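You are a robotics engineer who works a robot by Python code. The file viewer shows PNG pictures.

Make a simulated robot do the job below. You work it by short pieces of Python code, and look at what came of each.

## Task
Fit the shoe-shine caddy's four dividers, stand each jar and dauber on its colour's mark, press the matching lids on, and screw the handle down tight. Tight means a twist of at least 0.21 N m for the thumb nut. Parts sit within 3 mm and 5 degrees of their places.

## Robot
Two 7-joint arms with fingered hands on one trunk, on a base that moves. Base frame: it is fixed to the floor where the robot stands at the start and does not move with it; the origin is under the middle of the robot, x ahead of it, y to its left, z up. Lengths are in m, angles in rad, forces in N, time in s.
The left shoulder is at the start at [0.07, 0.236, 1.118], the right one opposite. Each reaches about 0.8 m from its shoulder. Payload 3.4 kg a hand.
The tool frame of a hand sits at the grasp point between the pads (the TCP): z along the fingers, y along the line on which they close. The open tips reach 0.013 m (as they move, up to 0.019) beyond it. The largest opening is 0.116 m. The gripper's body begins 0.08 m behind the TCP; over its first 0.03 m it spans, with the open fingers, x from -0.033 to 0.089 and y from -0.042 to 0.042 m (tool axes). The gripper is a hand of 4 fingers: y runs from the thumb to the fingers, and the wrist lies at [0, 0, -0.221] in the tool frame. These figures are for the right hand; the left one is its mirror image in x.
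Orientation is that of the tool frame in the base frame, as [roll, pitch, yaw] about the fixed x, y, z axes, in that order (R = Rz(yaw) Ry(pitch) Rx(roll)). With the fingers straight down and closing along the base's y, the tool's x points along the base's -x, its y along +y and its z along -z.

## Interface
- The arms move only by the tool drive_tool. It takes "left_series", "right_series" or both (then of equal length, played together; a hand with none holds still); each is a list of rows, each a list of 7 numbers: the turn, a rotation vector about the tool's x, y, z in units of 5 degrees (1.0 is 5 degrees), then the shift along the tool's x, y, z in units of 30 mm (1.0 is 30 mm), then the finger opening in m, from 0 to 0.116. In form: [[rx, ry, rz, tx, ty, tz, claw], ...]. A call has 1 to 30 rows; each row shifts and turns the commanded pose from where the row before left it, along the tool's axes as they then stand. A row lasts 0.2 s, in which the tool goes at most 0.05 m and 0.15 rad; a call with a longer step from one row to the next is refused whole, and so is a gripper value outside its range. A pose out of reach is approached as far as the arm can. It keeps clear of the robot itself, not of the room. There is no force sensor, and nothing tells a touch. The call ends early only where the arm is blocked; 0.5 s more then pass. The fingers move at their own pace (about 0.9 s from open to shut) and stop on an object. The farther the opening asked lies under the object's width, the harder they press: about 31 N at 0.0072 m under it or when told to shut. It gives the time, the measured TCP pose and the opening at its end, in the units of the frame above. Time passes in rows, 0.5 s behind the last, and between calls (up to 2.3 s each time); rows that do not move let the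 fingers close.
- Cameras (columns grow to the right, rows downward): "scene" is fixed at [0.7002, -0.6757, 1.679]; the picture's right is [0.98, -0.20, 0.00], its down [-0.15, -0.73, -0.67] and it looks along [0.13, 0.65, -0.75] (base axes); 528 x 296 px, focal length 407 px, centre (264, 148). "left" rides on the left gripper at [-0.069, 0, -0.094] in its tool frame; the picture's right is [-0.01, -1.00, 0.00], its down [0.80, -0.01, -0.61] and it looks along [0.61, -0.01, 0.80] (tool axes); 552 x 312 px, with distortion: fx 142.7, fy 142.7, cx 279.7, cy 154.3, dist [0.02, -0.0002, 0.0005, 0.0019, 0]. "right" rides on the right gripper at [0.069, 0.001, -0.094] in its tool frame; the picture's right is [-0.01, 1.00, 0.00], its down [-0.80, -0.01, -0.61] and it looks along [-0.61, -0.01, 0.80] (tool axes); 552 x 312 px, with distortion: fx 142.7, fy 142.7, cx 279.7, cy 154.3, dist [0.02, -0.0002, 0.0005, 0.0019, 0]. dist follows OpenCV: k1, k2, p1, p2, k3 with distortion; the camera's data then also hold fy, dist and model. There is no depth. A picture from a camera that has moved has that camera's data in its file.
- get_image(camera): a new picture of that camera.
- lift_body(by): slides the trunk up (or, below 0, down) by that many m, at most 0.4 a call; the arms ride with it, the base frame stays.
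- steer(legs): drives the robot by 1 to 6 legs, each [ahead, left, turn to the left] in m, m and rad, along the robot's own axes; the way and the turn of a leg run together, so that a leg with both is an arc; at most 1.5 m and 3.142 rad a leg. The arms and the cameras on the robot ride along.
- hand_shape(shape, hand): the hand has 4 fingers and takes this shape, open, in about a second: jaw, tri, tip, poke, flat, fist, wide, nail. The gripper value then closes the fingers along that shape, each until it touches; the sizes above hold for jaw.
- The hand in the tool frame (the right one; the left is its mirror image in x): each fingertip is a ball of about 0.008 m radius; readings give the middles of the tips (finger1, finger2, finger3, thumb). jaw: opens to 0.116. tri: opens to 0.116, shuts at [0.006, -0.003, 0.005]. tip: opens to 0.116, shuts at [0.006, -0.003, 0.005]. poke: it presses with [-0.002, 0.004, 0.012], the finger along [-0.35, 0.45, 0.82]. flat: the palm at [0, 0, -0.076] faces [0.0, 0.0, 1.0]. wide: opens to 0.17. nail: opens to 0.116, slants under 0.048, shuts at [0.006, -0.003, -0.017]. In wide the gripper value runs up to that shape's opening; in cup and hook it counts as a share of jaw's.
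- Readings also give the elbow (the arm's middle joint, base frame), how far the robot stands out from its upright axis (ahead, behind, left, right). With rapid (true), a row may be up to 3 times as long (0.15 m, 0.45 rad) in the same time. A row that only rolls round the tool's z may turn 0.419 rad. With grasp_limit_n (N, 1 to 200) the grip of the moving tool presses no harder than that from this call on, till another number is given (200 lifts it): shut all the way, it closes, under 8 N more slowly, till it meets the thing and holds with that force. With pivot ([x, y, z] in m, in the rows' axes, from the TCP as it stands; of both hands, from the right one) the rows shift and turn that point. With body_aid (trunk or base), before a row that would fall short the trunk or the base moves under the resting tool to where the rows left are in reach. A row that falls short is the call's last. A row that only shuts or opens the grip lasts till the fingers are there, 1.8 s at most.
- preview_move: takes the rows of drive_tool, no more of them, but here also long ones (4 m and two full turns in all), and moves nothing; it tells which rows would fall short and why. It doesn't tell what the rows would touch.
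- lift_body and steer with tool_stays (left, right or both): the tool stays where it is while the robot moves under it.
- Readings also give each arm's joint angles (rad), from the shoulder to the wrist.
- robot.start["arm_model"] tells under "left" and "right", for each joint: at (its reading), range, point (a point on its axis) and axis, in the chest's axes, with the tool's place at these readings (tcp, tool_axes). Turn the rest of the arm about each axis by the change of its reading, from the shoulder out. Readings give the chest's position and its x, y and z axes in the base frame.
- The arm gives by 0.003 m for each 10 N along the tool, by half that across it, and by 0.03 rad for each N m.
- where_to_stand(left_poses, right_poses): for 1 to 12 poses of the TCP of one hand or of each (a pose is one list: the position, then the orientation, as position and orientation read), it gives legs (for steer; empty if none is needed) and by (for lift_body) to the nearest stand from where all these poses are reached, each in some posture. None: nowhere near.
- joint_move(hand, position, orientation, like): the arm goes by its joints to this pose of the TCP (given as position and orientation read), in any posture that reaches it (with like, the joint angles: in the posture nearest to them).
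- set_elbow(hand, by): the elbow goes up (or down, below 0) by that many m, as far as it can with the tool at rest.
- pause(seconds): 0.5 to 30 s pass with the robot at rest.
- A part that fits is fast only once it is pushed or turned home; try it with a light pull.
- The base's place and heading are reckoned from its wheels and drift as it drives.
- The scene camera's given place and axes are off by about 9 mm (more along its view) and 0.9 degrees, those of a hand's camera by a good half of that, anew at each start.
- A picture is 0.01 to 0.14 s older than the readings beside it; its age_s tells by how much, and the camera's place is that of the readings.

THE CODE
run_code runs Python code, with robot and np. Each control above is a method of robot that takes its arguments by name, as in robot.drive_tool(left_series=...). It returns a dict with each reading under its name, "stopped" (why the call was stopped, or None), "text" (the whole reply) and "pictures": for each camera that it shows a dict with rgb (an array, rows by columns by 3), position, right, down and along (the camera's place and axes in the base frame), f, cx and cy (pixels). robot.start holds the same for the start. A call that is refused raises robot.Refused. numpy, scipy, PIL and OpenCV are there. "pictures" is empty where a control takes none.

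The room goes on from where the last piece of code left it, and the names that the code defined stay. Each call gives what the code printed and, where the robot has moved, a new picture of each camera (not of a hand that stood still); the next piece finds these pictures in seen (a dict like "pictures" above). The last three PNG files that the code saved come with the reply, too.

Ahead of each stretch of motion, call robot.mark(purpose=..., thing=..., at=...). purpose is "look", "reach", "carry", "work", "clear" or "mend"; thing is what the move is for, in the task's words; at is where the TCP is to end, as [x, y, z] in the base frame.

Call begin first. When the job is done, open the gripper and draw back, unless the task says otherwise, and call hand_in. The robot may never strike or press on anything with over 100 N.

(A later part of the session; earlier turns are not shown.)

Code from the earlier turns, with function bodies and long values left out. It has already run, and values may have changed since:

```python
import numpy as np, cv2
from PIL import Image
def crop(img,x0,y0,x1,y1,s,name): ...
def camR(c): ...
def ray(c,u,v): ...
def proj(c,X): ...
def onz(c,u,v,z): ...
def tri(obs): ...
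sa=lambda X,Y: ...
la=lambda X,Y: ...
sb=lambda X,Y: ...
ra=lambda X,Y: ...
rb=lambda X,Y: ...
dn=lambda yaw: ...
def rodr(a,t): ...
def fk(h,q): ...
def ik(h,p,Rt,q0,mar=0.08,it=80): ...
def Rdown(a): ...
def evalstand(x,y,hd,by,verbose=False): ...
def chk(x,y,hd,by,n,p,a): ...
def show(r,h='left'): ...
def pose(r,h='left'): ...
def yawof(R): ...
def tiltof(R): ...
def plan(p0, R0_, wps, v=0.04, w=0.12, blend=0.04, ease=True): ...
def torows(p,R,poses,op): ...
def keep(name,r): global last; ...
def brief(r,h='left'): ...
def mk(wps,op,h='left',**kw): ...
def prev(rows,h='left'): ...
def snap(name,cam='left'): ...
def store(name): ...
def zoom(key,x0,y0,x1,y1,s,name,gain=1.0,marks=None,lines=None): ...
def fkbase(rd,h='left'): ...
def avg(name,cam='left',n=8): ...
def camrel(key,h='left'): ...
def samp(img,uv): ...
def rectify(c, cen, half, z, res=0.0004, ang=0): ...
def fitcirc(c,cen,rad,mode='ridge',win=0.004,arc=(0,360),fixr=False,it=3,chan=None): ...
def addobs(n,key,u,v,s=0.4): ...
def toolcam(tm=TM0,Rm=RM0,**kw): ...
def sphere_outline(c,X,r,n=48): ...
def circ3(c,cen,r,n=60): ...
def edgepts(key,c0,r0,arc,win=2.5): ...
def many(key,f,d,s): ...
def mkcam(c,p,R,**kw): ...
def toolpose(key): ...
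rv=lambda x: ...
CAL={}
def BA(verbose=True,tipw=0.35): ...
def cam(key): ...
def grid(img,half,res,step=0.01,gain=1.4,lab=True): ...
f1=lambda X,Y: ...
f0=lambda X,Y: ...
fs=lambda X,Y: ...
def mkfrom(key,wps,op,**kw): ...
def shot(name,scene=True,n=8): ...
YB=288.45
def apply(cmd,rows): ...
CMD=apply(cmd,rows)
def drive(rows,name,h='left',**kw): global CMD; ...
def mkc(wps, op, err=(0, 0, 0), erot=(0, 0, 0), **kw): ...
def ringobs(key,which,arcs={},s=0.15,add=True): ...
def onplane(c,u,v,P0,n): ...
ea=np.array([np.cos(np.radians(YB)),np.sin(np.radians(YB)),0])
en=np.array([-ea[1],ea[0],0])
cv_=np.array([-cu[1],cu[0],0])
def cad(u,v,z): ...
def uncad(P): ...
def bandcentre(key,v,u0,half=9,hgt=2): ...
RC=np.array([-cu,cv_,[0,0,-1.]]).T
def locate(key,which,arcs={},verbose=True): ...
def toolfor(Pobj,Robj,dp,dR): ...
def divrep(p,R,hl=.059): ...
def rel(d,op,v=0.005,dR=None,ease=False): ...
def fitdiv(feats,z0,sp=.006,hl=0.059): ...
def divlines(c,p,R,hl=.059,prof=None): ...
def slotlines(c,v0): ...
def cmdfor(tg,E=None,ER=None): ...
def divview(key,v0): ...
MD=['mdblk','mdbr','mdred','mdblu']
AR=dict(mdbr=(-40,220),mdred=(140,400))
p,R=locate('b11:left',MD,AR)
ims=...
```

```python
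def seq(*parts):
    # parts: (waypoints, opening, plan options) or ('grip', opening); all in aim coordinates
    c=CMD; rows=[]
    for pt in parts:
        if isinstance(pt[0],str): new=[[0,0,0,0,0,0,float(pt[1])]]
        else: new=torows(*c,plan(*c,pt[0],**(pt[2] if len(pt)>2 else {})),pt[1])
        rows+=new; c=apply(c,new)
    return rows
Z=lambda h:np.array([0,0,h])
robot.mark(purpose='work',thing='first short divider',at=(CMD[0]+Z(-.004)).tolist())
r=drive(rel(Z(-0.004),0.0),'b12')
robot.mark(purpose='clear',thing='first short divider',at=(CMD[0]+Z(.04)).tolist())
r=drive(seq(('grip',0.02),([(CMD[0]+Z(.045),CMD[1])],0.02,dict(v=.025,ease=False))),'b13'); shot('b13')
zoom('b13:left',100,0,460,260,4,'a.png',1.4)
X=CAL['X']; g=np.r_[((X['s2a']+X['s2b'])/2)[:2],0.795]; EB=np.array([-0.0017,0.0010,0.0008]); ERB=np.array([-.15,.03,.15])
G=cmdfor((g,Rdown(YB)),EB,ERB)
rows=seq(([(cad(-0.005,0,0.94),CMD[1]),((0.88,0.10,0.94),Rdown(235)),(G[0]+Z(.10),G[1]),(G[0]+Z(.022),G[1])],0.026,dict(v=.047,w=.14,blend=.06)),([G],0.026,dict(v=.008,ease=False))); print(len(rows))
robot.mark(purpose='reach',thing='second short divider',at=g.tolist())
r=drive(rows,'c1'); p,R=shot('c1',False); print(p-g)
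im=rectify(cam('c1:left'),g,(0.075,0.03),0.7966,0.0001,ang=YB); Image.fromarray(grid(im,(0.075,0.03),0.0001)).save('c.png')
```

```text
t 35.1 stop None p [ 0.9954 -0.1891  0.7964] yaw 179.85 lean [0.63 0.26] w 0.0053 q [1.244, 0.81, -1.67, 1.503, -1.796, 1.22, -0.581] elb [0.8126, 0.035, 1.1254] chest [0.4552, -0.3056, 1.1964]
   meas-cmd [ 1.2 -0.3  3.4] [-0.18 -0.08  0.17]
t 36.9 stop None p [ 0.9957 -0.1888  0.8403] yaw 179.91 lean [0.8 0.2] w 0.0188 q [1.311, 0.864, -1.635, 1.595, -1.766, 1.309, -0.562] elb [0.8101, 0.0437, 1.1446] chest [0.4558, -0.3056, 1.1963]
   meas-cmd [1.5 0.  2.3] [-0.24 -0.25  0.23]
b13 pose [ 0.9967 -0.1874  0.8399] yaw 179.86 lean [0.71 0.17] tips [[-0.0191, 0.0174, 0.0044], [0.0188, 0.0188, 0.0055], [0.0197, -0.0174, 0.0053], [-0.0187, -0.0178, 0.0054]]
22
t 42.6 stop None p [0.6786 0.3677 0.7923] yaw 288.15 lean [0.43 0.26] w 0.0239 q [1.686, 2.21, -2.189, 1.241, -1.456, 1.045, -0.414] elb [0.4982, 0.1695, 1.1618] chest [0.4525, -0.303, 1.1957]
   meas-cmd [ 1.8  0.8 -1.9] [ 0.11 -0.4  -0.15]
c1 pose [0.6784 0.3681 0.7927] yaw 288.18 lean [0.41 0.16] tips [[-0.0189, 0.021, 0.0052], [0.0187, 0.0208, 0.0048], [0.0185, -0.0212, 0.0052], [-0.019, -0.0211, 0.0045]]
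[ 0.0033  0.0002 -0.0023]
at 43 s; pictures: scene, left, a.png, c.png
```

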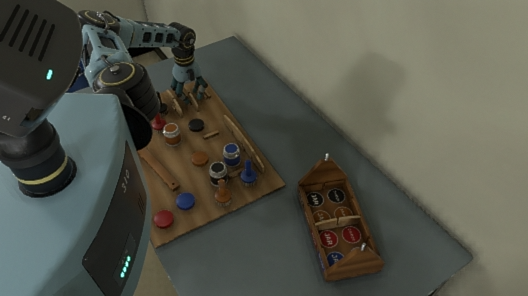

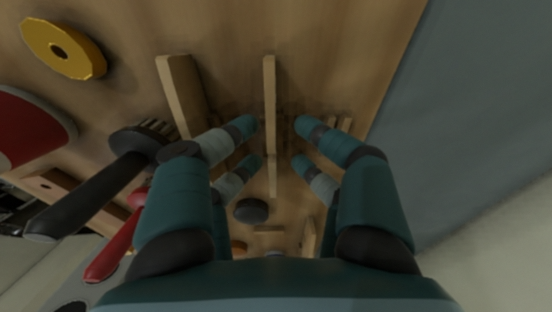

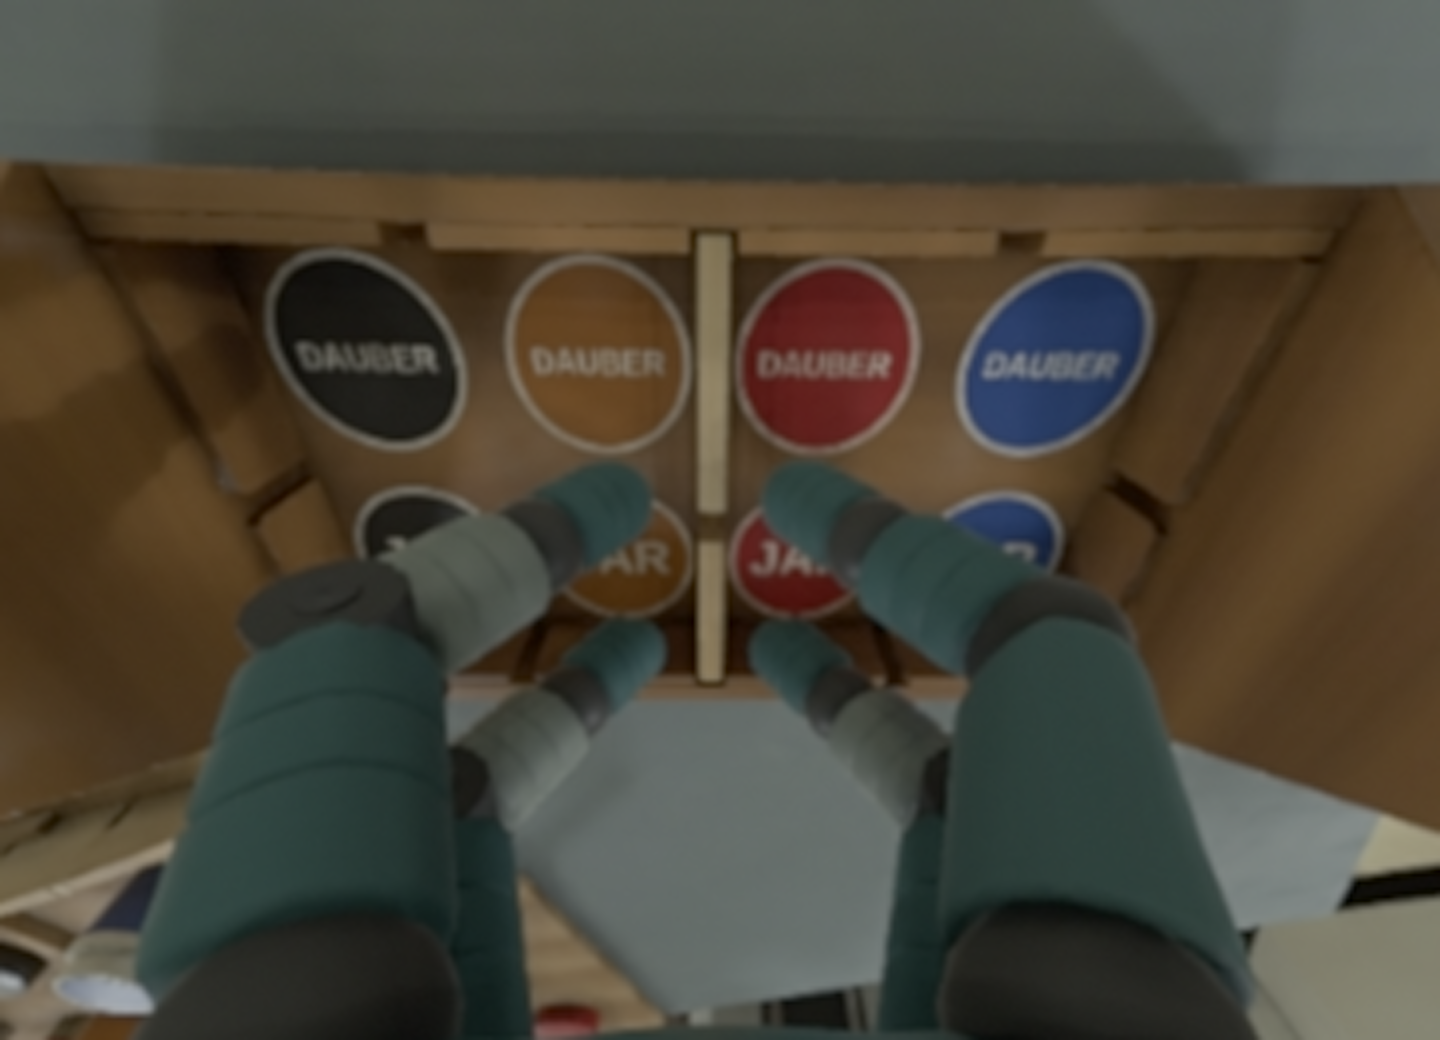

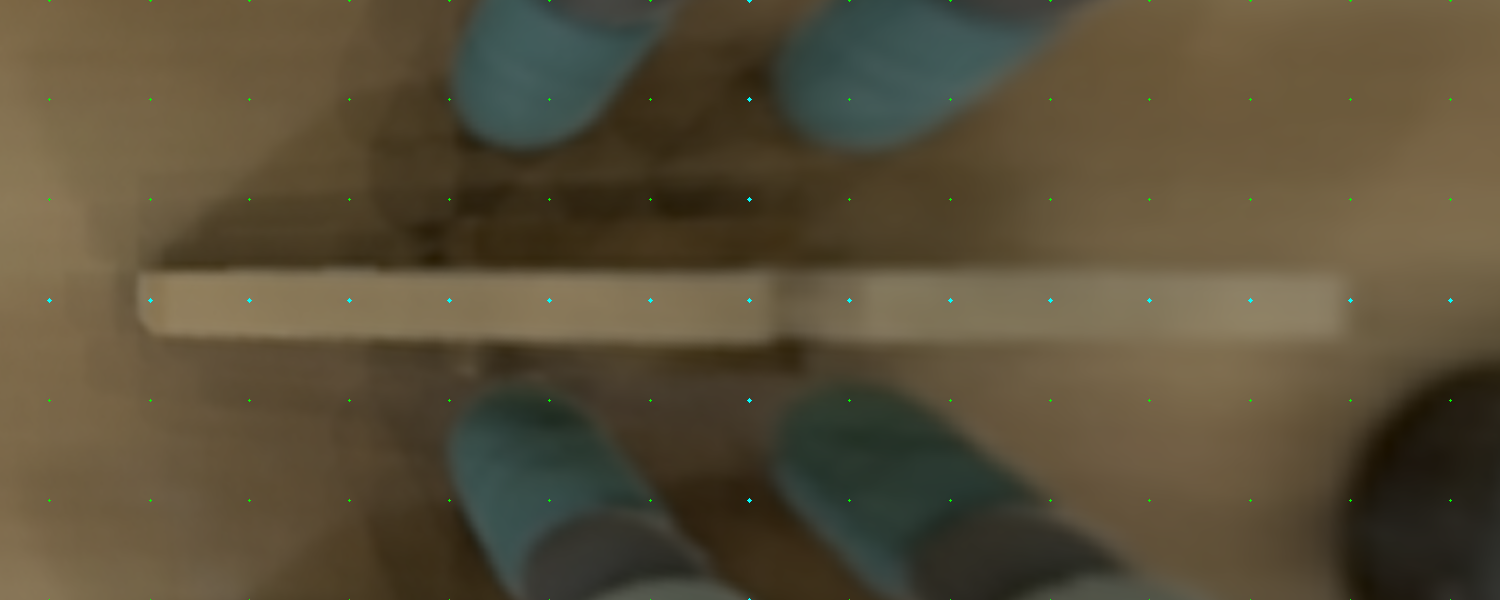

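```python
def corr(key,tg):
    # aim that takes the tool from its pose at the picture to tg
    p,R=CAL['tp'][key] if key in CAL['tp'] else toolpose(key)
    return CMD[0]+(tg[0]-p), tg[1]@R.T@CMD[1]
G=corr('c1:left',(g-0.0003*en,Rdown(YB)))
robot.mark(purpose='reach',thing='second short divider',at=g.tolist())
r=drive(seq(([G],0.02),('grip',0.0)),'c2'); shot('c2',False,4)
PITCH=0.0597
def RCp(deg): return rv(cv_*np.radians(-deg))@RC      # robot-side end lower by deg
print((RCp(3)@[.06,0,0]))
tg=cmdfor(toolfor(cad(0.002,-PITCH,0.814),RCp(3),np.array([0,-.0005,.026]),np.eye(3)))
rows=seq(([(CMD[0]+Z(.024),CMD[1])],0.0,dict(v=.012,ease=False)),
         ([(CMD[0]+Z(.12),CMD[1]),((0.89,0.08,0.962),Rdown(235)),(tg[0]+[0,0.02,.122],tg[1]),(tg[0]+Z(.07),tg[1]),(tg[0]+Z(.016),tg[1])],0.0,dict(v=.047,w=.14,blend=.05)),([tg],0.0,dict(v=.006,ease=False))); print(len(rows))
robot.mark(purpose='carry',thing='second short divider',at=tg[0].tolist())
r=drive(rows,'c3'); shot('c3')
zoom('c3:left',100,0,460,260,4,'a.png',1.4)
p,R=locate('c3:left',['mdbr','mdred','mdblu'],dict(mdred=(-40,220),mdblu=(140,400))); print((p-CMD[0])*1000)
divview('c3:left',-PITCH)
```

```text
t 44.2 stop None p [0.6736 0.3673 0.7937] yaw 288.72 lean [-0.16  0.19] w 0.004 q [1.67, 2.217, -2.178, 1.253, -1.459, 1.051, -0.4] elb [0.4961, 0.1687, 1.1629] chest [0.4525, -0.3028, 1.1957]
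   meas-cmd [ 0.4  0.7 -2.8] [ 0.2  -0.22  0.15]
c2 pose [0.6744 0.3678 0.7938] yaw 288.72 lean [-0.14  0.14] tips [[-0.0194, 0.0077, 0.0036], [0.0183, 0.0069, 0.0039], [0.0196, -0.0082, 0.003], [-0.0182, -0.0065, 0.0024]]
[-0.0599  0.0003 -0.0031]
26
t 50.4 stop None p [ 0.9945 -0.2462  0.8403] yaw 179.91 lean [3.26 0.2 ] w 0.0036 q [1.292, 0.714, -1.6, 1.566, -1.841, 1.335, -0.438] elb [0.8279, 0.0072, 1.133] chest [0.4554, -0.3057, 1.1954]
   meas-cmd [0.8 1.9 1.8] [ 0.1  -0.17  0.2 ]
c3 pose [ 0.9949 -0.2453  0.8405] yaw 179.84 lean [3.26 0.21] tips [[-0.0194, 0.0077, 0.0036], [0.0183, 0.0069, 0.0039], [0.0196, -0.0082, 0.003], [-0.0182, -0.0065, 0.0024]]
locate [-0.46 -0.03 -0.17] [-0.    0.    0.03] rms 0.11 3
[0.7686 2.7274 1.8279]
[(63, [275.4, 10.8]), (68, [275.45, 10.9]), (120, [275.5, 10.2]), (152, [276.55, 9.1]), (168, [276.85, 8.3]), (188, [277.55, 6.9]), (194, [277.95, 6.3])]
at 50 s; pictures: scene, left, a.png, b.png
```

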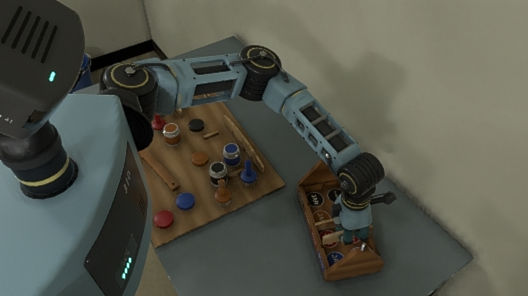

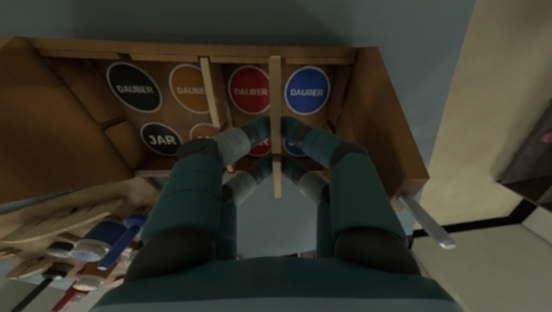

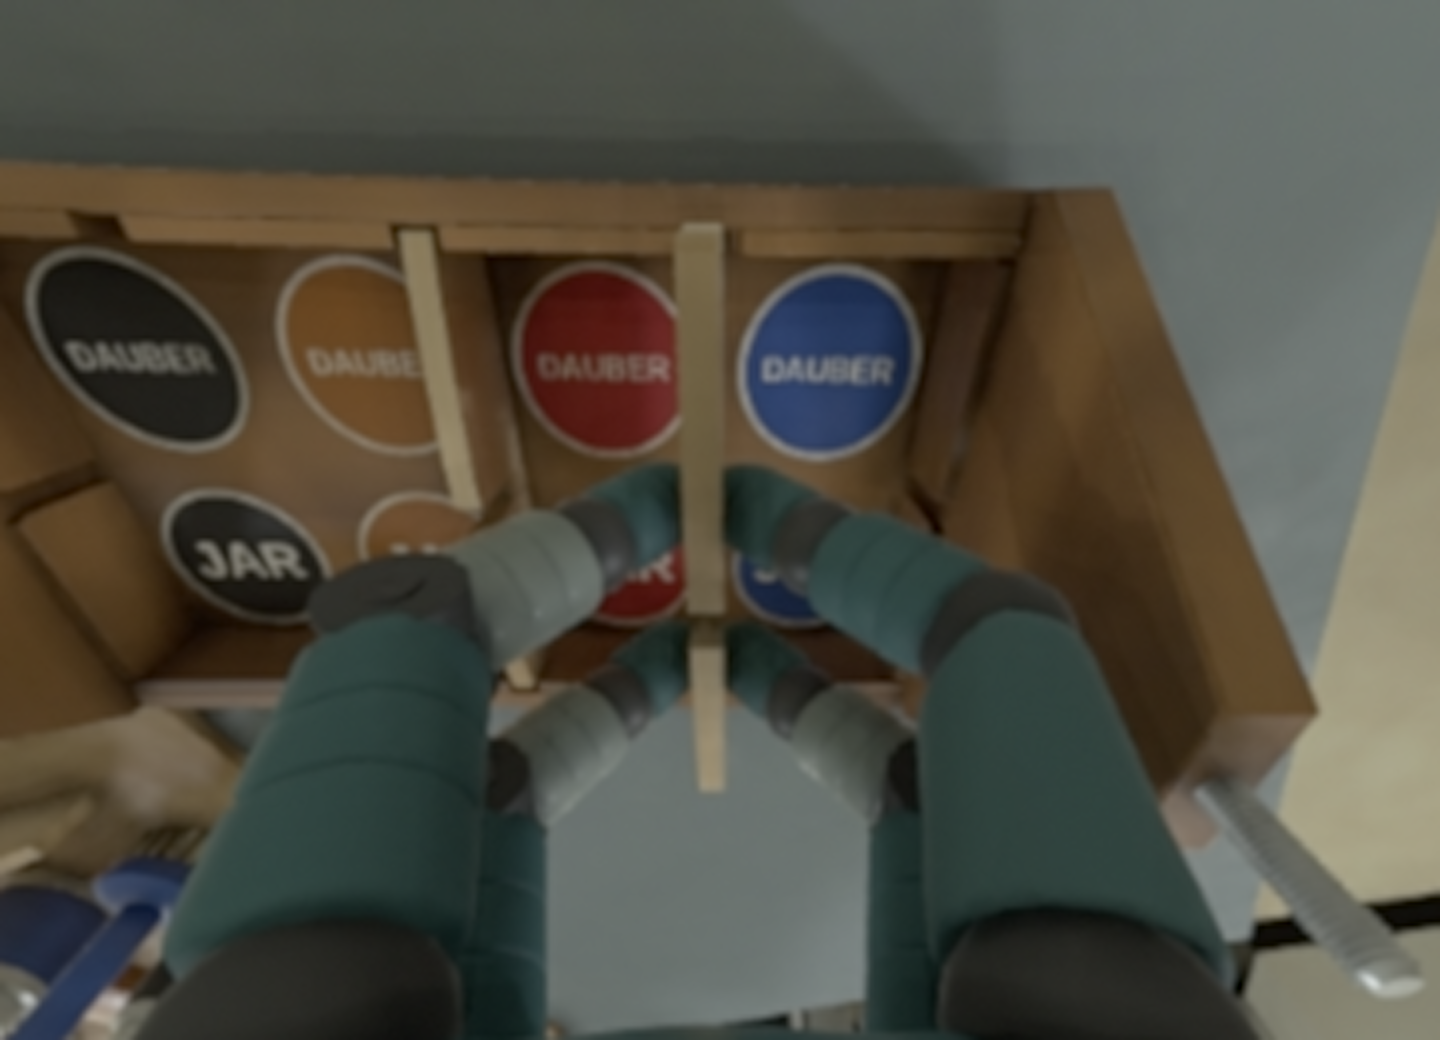

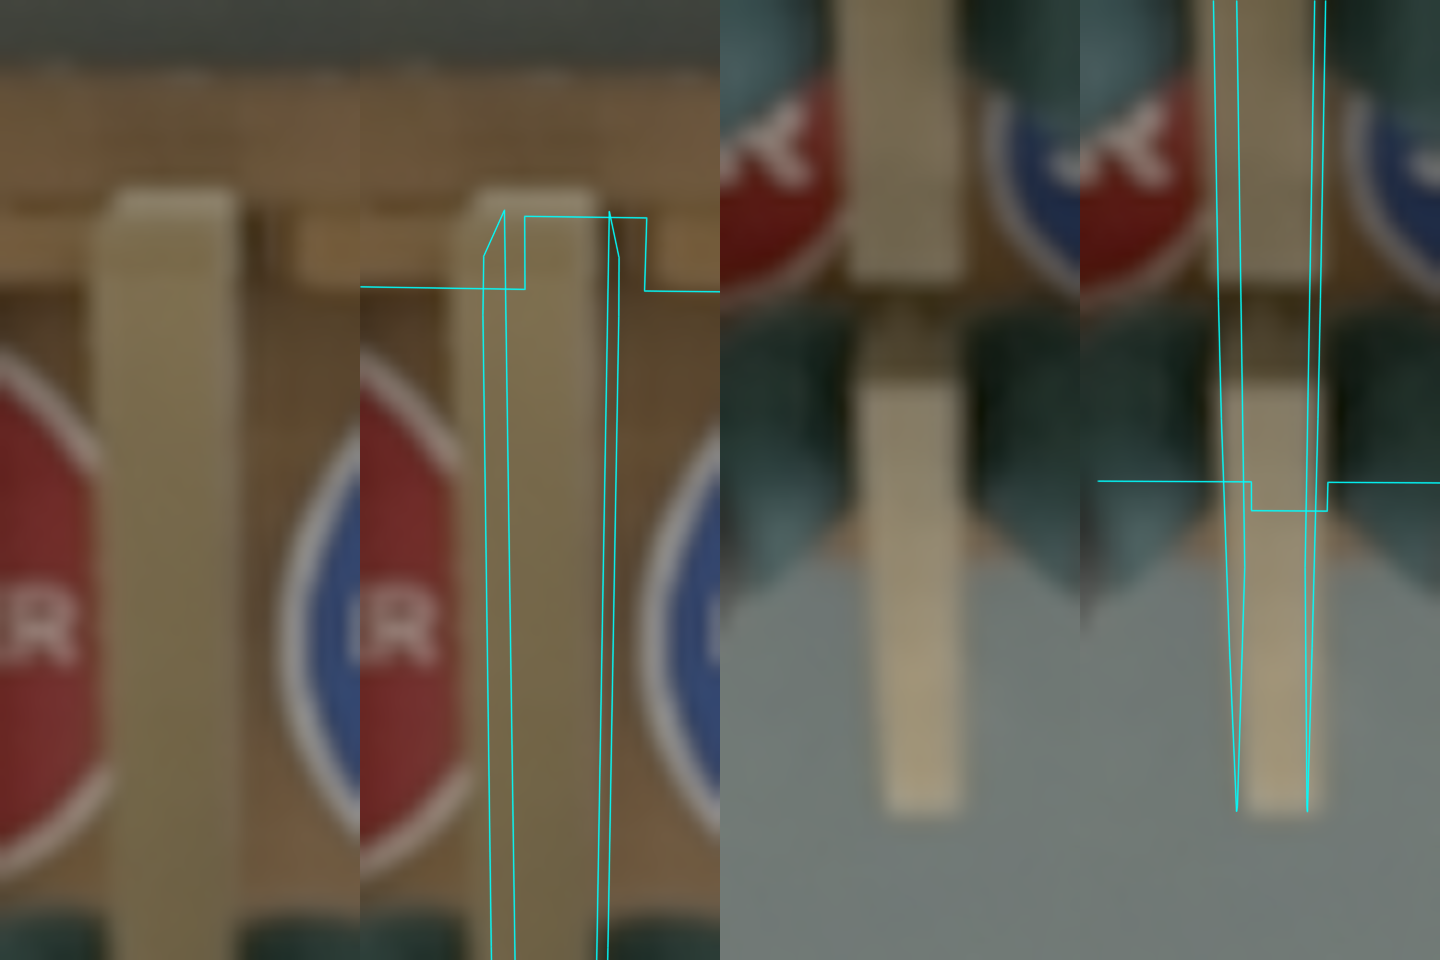

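```python
F=[((-.0047,.039),(276.6,153.6),(.2,.5)),((.0047,.039),(276.75,161.9),(.2,.6)),((.0585,.030),(278.0,197.9),(.2,.5)),((-.0572,.030),(275.4,63.3),(.2,1)),((-.059,.002),(275.7,55.7),(.3,.7))]
dp,dR=fitdiv(F,0.0250,.02); divrep(p,R)
V0=-0.0598
t1=corr('c3:left',toolfor(cad(0.0021,V0,0.8075),RCp(3),dp,dR))
robot.mark(purpose='carry',thing='second short divider',at=t1[0].tolist())
r=drive(seq(([t1],0.0,dict(v=.004,ease=False))),'c4'); shot('c4',False)
p,R=locate('c4:left',['mdblk','mdred','mdblu','mjblk'],dict(mdred=(-40,220),mdblu=(140,400),mjblk=(-60,130))); divrep(p,R); print((p-CMD[0])*1000)
divview('c4:left',V0)
```

```text
fit [-0.0011 -0.0003  0.026 ] [ 0.0758  0.716  -0.8864] [ 1.   0.6  0.  -0.8 -0.2  0.5 -1.   0.8  2.3 -1.  -0.4 -0.7 -0.4  0.6 -0.1]
  div -0.059 0 [ 62.  -56.9 817. ]
  div 0.059 0 [-55.8 -58.9 811.8]
  div 0 0 [  3.1 -57.9 814.4]
  div 0 0.039 [  1.4 -58.  853.4]
t 51.3 stop None p [ 0.9924 -0.2478  0.8324] yaw 178.88 lean [3.84 0.13] w 0.0036 q [1.279, 0.712, -1.609, 1.571, -1.861, 1.316, -0.443] elb [0.8253, 0.0101, 1.1303] chest [0.4554, -0.3057, 1.1954]
   meas-cmd [-0.   2.1  0.9] [ 0.19 -0.29  0.17]
c4 pose [ 0.9929 -0.2474  0.8322] yaw 178.82 lean [3.78 0.08] tips [[-0.0194, 0.0077, 0.0036], [0.0183, 0.0069, 0.0039], [0.0196, -0.0082, 0.003], [-0.0182, -0.0065, 0.0024]]
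locate [-0.32  0.48  0.74] [ 0.02 -0.   -0.06] rms 0.41 4
  div -0.059 0 [ 60.4 -59.6 810.3]
  div 0.059 0 [-57.4 -59.4 803.9]
  div 0 0 [  1.5 -59.5 807.1]
  div 0 0.039 [ -0.6 -59.6 846. ]
[0.1358 2.9897 1.4178]
[(63, [275.4, 10.8]), (68, [275.45, 10.9]), (120, [275.45, 10.1]), (152, [276.6, 9.0]), (168, [276.85, 8.3]), (188, [277.55, 6.9]), (194, [277.9, 6.2])]
at 51 s; pictures: scene, left, b.png
```

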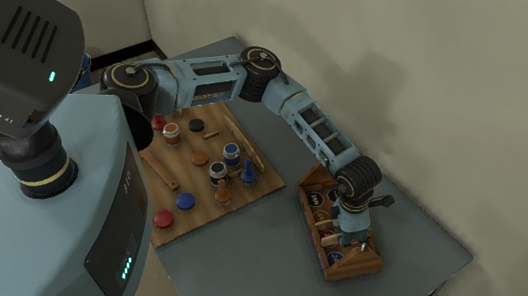

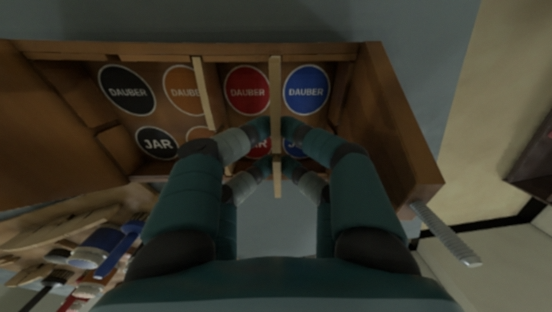

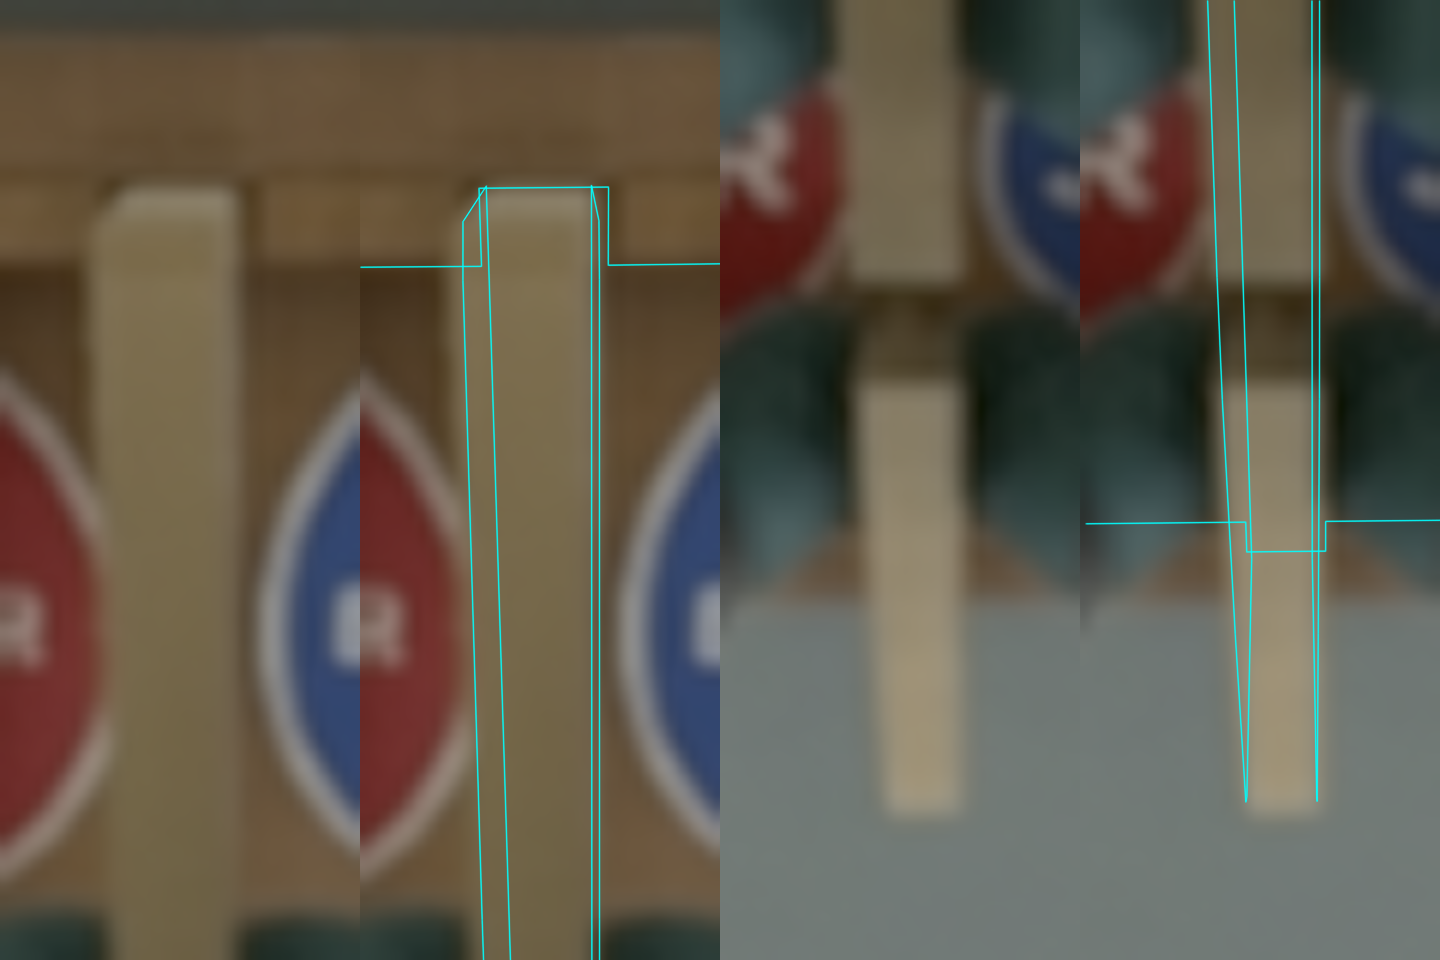

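```python
t1=corr('c4:left',toolfor(cad(0.0015,V0,0.8015),RCp(3),dp,dR)); t2=corr('c4:left',toolfor(cad(0.0006,V0,0.7965),RC,dp,dR)); t3=(t2[0]+Z(-.008),t2[1])
robot.mark(purpose='work',thing='second short divider',at=(t3[0]+Z(-.018)).tolist())
r=drive(seq(([t1,t2,t3],0.0,dict(v=.004,w=.022,ease=False,blend=.001))),'c5'); shot('c5',False)
MK=['mdblk','mdred','mdblu']; AK=dict(mdred=(-40,220),mdblu=(140,400),mdblk=(-90,90))
p,R=locate('c5:left',MK,AK); divrep(p,R); e=(p-CMD[0])*1000; print(e)
divview('c5:left',V0)
if e[2]<3.0:
    r=drive(rel(Z(-0.0205),0.0,v=.007),'c6'); shot('c6',False); p,R=locate('c6:left',MK,AK); divrep(p,R); print((p-CMD[0])*1000); divview('c6:left',V0)
```

```text
t 52.8 stop None p [ 0.9944 -0.2484  0.8146] yaw 178.71 lean [ 0.74 -0.34] w 0.0036 q [1.246, 0.674, -1.606, 1.477, -1.819, 1.302, -0.508] elb [0.8252, -0.003, 1.1156] chest [0.4554, -0.3054, 1.1954]
   meas-cmd [1.5 1.7 1.6] [-0.24 -0.26 -0.13]
c5 pose [ 0.9944 -0.2477  0.8143] yaw 178.67 lean [ 0.72 -0.29] tips [[-0.0194, 0.0077, 0.0036], [0.0183, 0.0069, 0.0039], [0.0196, -0.0082, 0.003], [-0.0182, -0.0065, 0.0024]]
locate [-1.21  0.6   0.41] [ 0. -0.  0.] rms 0.33 3
  div -0.059 0 [ 59.7 -60.1 788.8]
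  div 0.059 0 [-58.3 -59.7 788.8]
  div 0 0 [  0.7 -59.9 788.8]
  div 0 0.039 [  0.7 -59.7 827.8]
[0.247  3.0597 1.686 ]
[(63, [275.4, 10.6]), (68, [275.4, 10.6]), (120, [275.75, 10.1]), (152, [275.6, 10.2]), (168, [276.8, 8.2]), (188, [277.4, 6.8]), (194, [277.75, 6.3])]
t 53.9 stop None p [ 0.993  -0.248   0.7968] yaw 178.65 lean [ 0.74 -0.34] w 0.0036 q [1.218, 0.653, -1.616, 1.436, -1.834, 1.267, -0.517] elb [0.8269, -0.0054, 1.112] chest [0.4546, -0.3038, 1.1951]
   meas-cmd [0.1 2.1 4.3] [-0.24 -0.26 -0.18]
c6 pose [ 0.9939 -0.2473  0.7967] yaw 178.69 lean [ 0.79 -0.34] tips [[-0.0194, 0.0077, 0.0036], [0.0183, 0.0069, 0.0039], [0.0196, -0.0082, 0.003], [-0.0182, -0.0065, 0.0024]]
locate [-0.78 -0.02  0.6 ] [ 0.01 -0.01  0.05] rms 0.4 3
  div -0.059 0 [ 59.7 -60.3 771.4]
  div 0.059 0 [-58.3 -60.  771.2]
  div 0 0 [  0.7 -60.1 771.3]
  div 0 0.039 [  0.7 -59.9 810.3]
[0.2293 2.8247 4.6974]
[(63, [275.45, 10.7]), (68, [275.55, 10.9]), (120, [275.85, 10.1]), (152, [276.8, 8.6]), (168, [277.05, 8.3]), (188, [277.55, 7.5]), (194, [277.75, 7.1])]
at 54 s; pictures: scene, left, b.png
```

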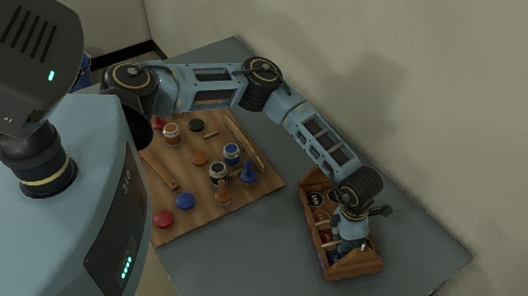

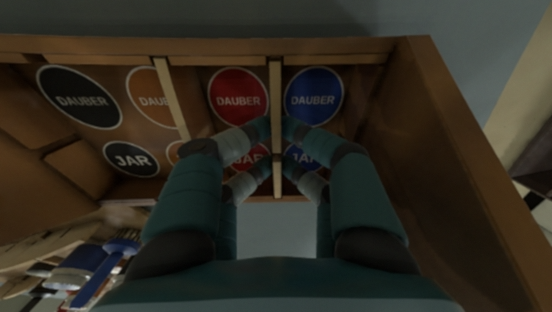

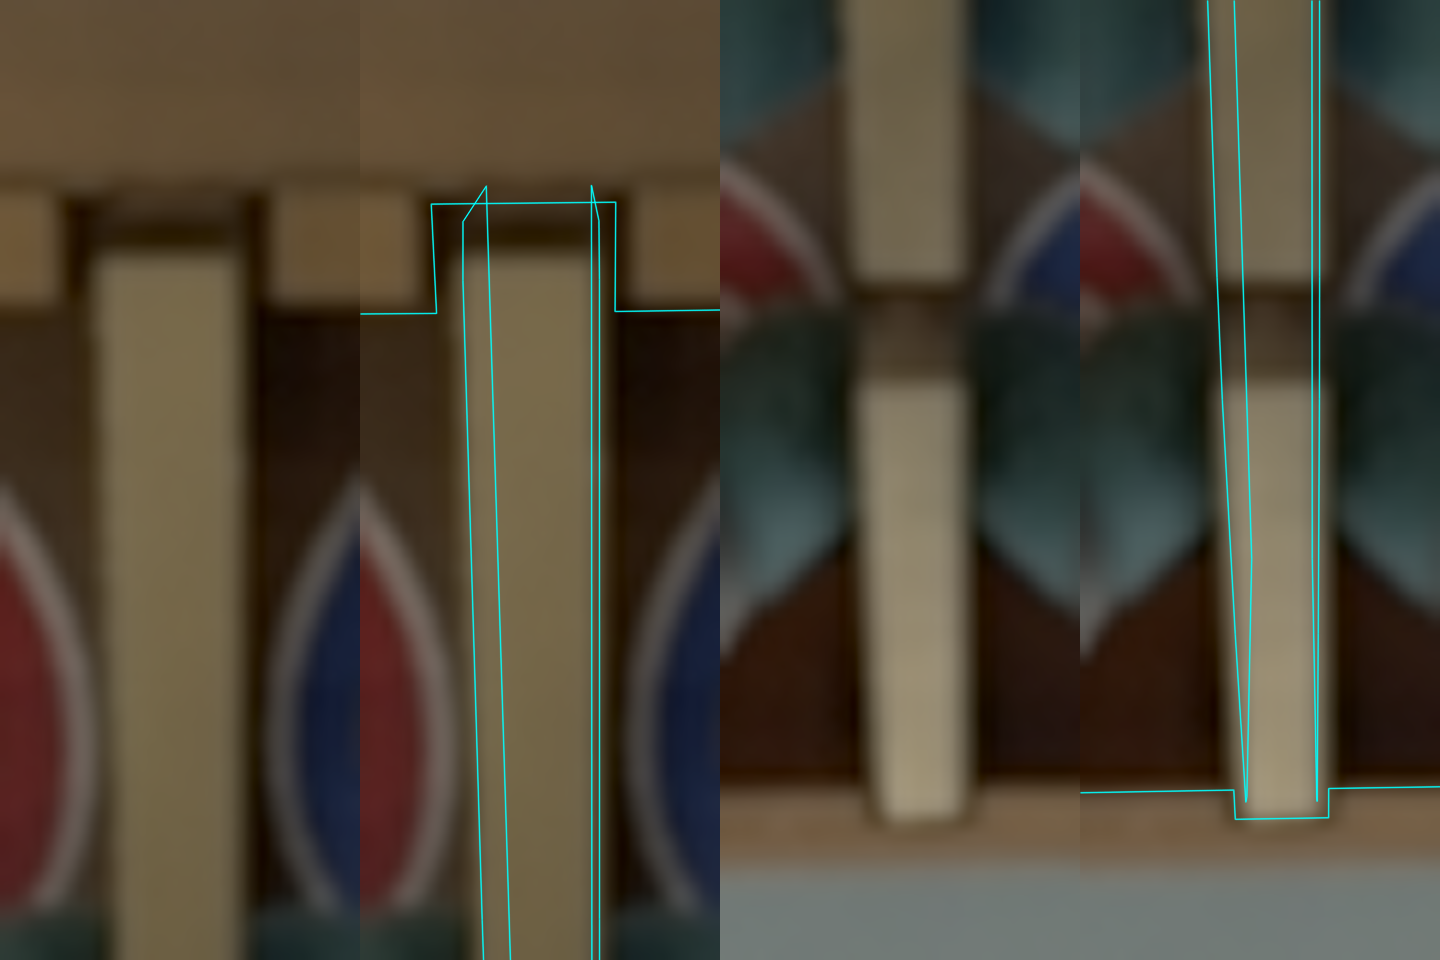

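```python
def cyl(c,xy,prof):
    return [circ3(c,[xy[0],xy[1],z],r) for z,r in prof]
X=CAL['X']; ZB=0.7666
prof=[(ZB,.019),(ZB+.017,.021),(ZB+.025,.021),(ZB+.028,.007),(ZB+.080,.007),(ZB+.0863,.004)]
ims=[]
for key,box,s in (('c1:left',(15,105,195,255),5),('a3:left',(130,80,220,155),10)):
    ims.append(zoom(key,*box,s,'a.png',1.6,lines=cyl(cam(key),X['dblk'],prof)))
Image.fromarray(np.hstack(ims)).save('a.png')
c=cam('a4:left'); zoom('a4:left',0,110,180,285,6,'b.png',1.6,lines=cyl(c,X['dblk'],prof)+cyl(c,X['dred'],prof))
s1c=(X['s1a']+X['s1b'])/2; print((X['dblk']-s1c)@ea,(X['dblk']-s1c)@en)
```

```text
0.005845945724420835 -0.04797154019510928
at 54 s; pictures: a.png, b.png
```

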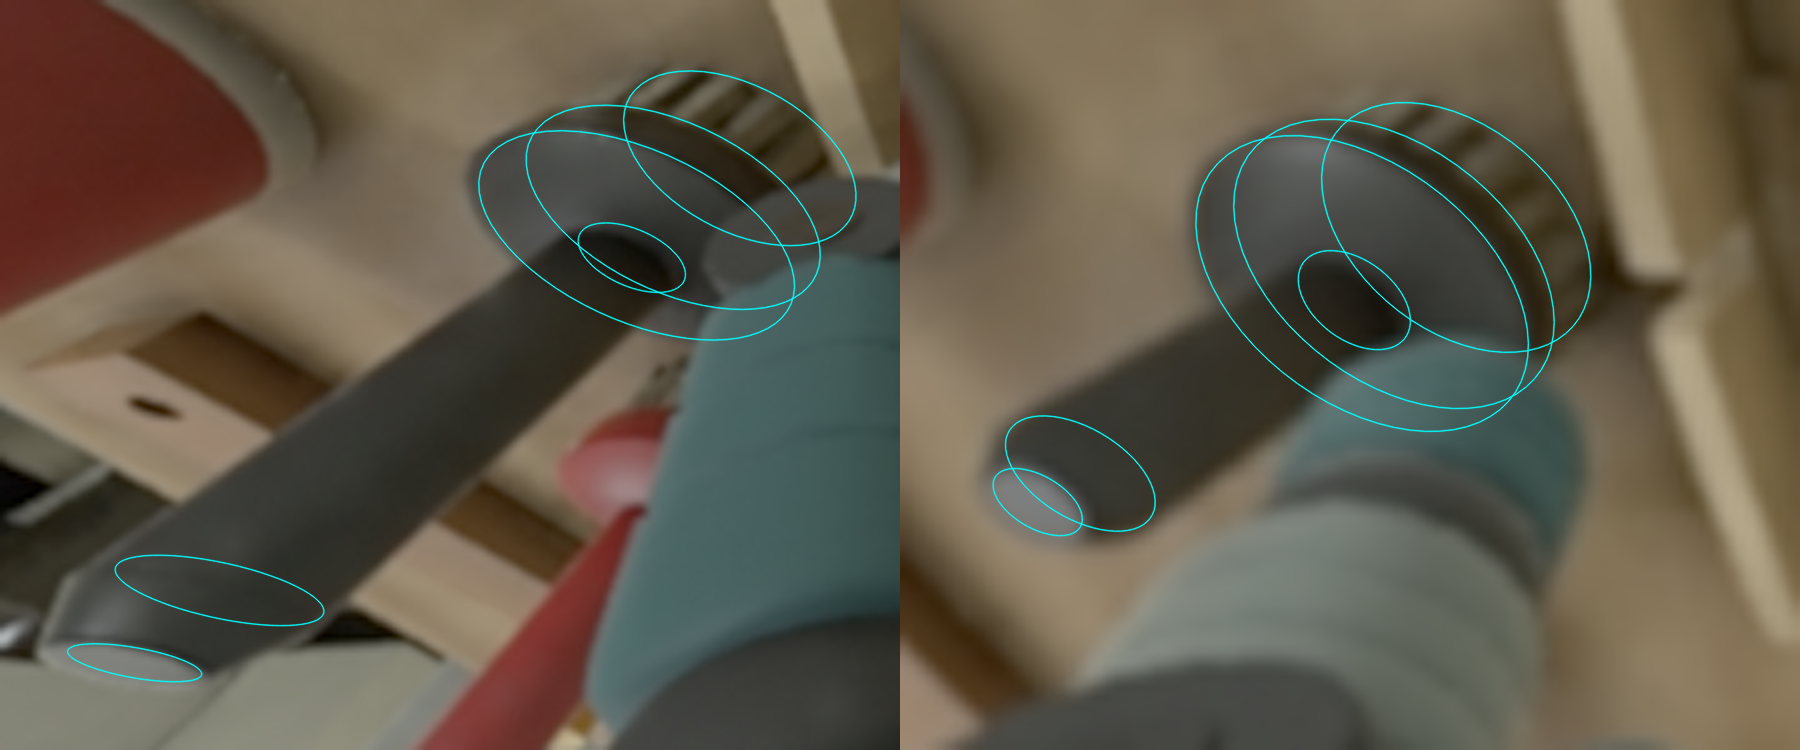

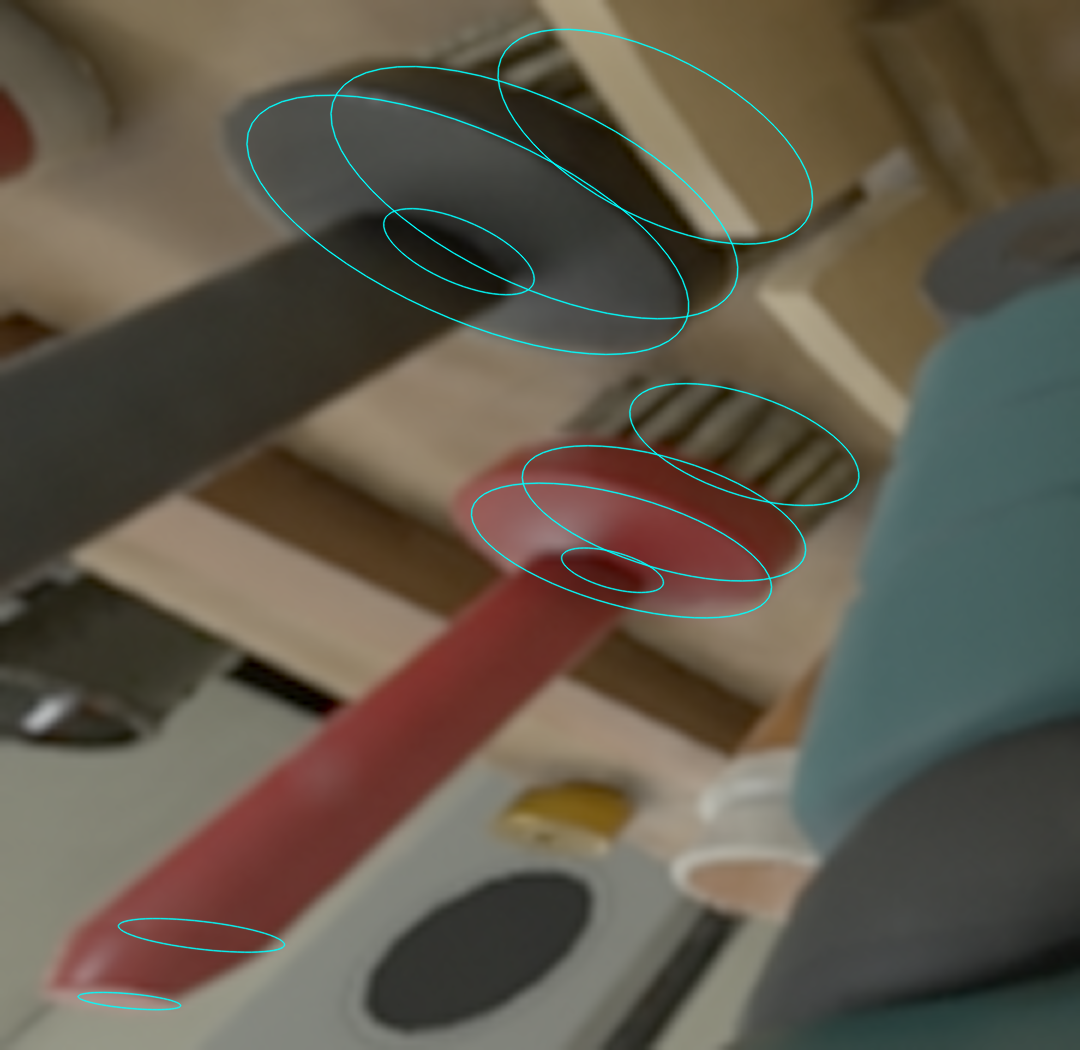

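```python
robot.mark(purpose='clear',thing='second short divider',at=(CMD[0]+Z(.07)).tolist())
r=drive(seq(([(CMD[0]+Z(.002),CMD[1])],0.0),('grip',0.017),([(CMD[0]+Z(.06),CMD[1])],0.017,dict(v=.03,ease=False))),'c7'); shot('c7')
g=np.r_[(s1c+0.0058*ea)[:2],0.795]; EB=np.array([0.0008,0.0008,-0.002]); ERB=np.array([.1,-.25,0])
G=cmdfor((g+0.002*en+Z(.058),Rdown(YB)),EB,ERB)
rows=seq(([(CMD[0]+[0,0.003,.09],CMD[1]),((0.87,0.08,0.945),Rdown(235)),(G[0]+Z(.055)+en*.01,G[1]),(G[0]+Z(.012),G[1])],0.02,dict(v=.047,w=.14,blend=.05)),([G],0.02,dict(v=.006,ease=False))); print(len(rows)); prev(rows)
robot.mark(purpose='reach',thing='third short divider',at=g.tolist())
r=drive(rows,'d1'); p,R=shot('d1',False); print((p-g)@ea,(p-g)@en,(p-g)[2])
im=rectify(cam('d1:left'),s1c,(0.075,0.04),0.7966,0.0001,ang=YB); Image.fromarray(grid(im,(0.075,0.04),0.0001)).save('c.png')
c=cam('d1:left'); zoom('d1:left',100,20,400,230,5,'a.png',1.5,lines=cyl(c,X['dblk'],prof))
```

```text
t 55.8 stop None p [ 0.994  -0.2507  0.854 ] yaw 178.88 lean [ 0.91 -0.4 ] w 0.0175 q [1.304, 0.705, -1.569, 1.545, -1.784, 1.379, -0.487] elb [0.83, 0.0023, 1.1361] chest [0.4561, -0.3042, 1.1943]
   meas-cmd [ 1.1 -0.6  1.5] [-0.3  -0.43  0.04]
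c7 pose [ 0.9946 -0.2507  0.8538] yaw 178.81 lean [ 0.85 -0.41] tips [[-0.0185, 0.0163, 0.0041], [0.0188, 0.0164, 0.0043], [0.0196, -0.0162, 0.0051], [-0.0191, -0.0164, 0.0058]]
21
preview: every row is in reach
left fingertips at the last pose, as now bent (base frame): [[0.604, 0.359, 0.85], [0.615, 0.322, 0.85], [0.646, 0.333, 0.849], [0.634, 0.369, 0.849]]
t 61.1 stop None p [0.622  0.3479 0.8547] yaw 288.38 lean [-0.1   0.03] w 0.0206 q [1.44, 2.445, -1.969, 1.525, -1.435, 1.096, -0.405] elb [0.4387, 0.1412, 1.2117] chest [0.4522, -0.3037, 1.1976]
   meas-cmd [-3.8  3.  -0.3] [ 0.13 -0.15 -0.07]
d1 pose [0.6227 0.3477 0.8548] yaw 288.47 lean [-0.1   0.02] tips [[-0.0185, 0.0179, 0.0041], [0.0191, 0.0178, 0.0038], [0.0183, -0.0181, 0.0052], [-0.0188, -0.0176, 0.0048]]
-0.0031418951762899124 -0.0010760969609186198 0.059824324726869604
at 61 s; pictures: scene, left, c.png, a.png
```

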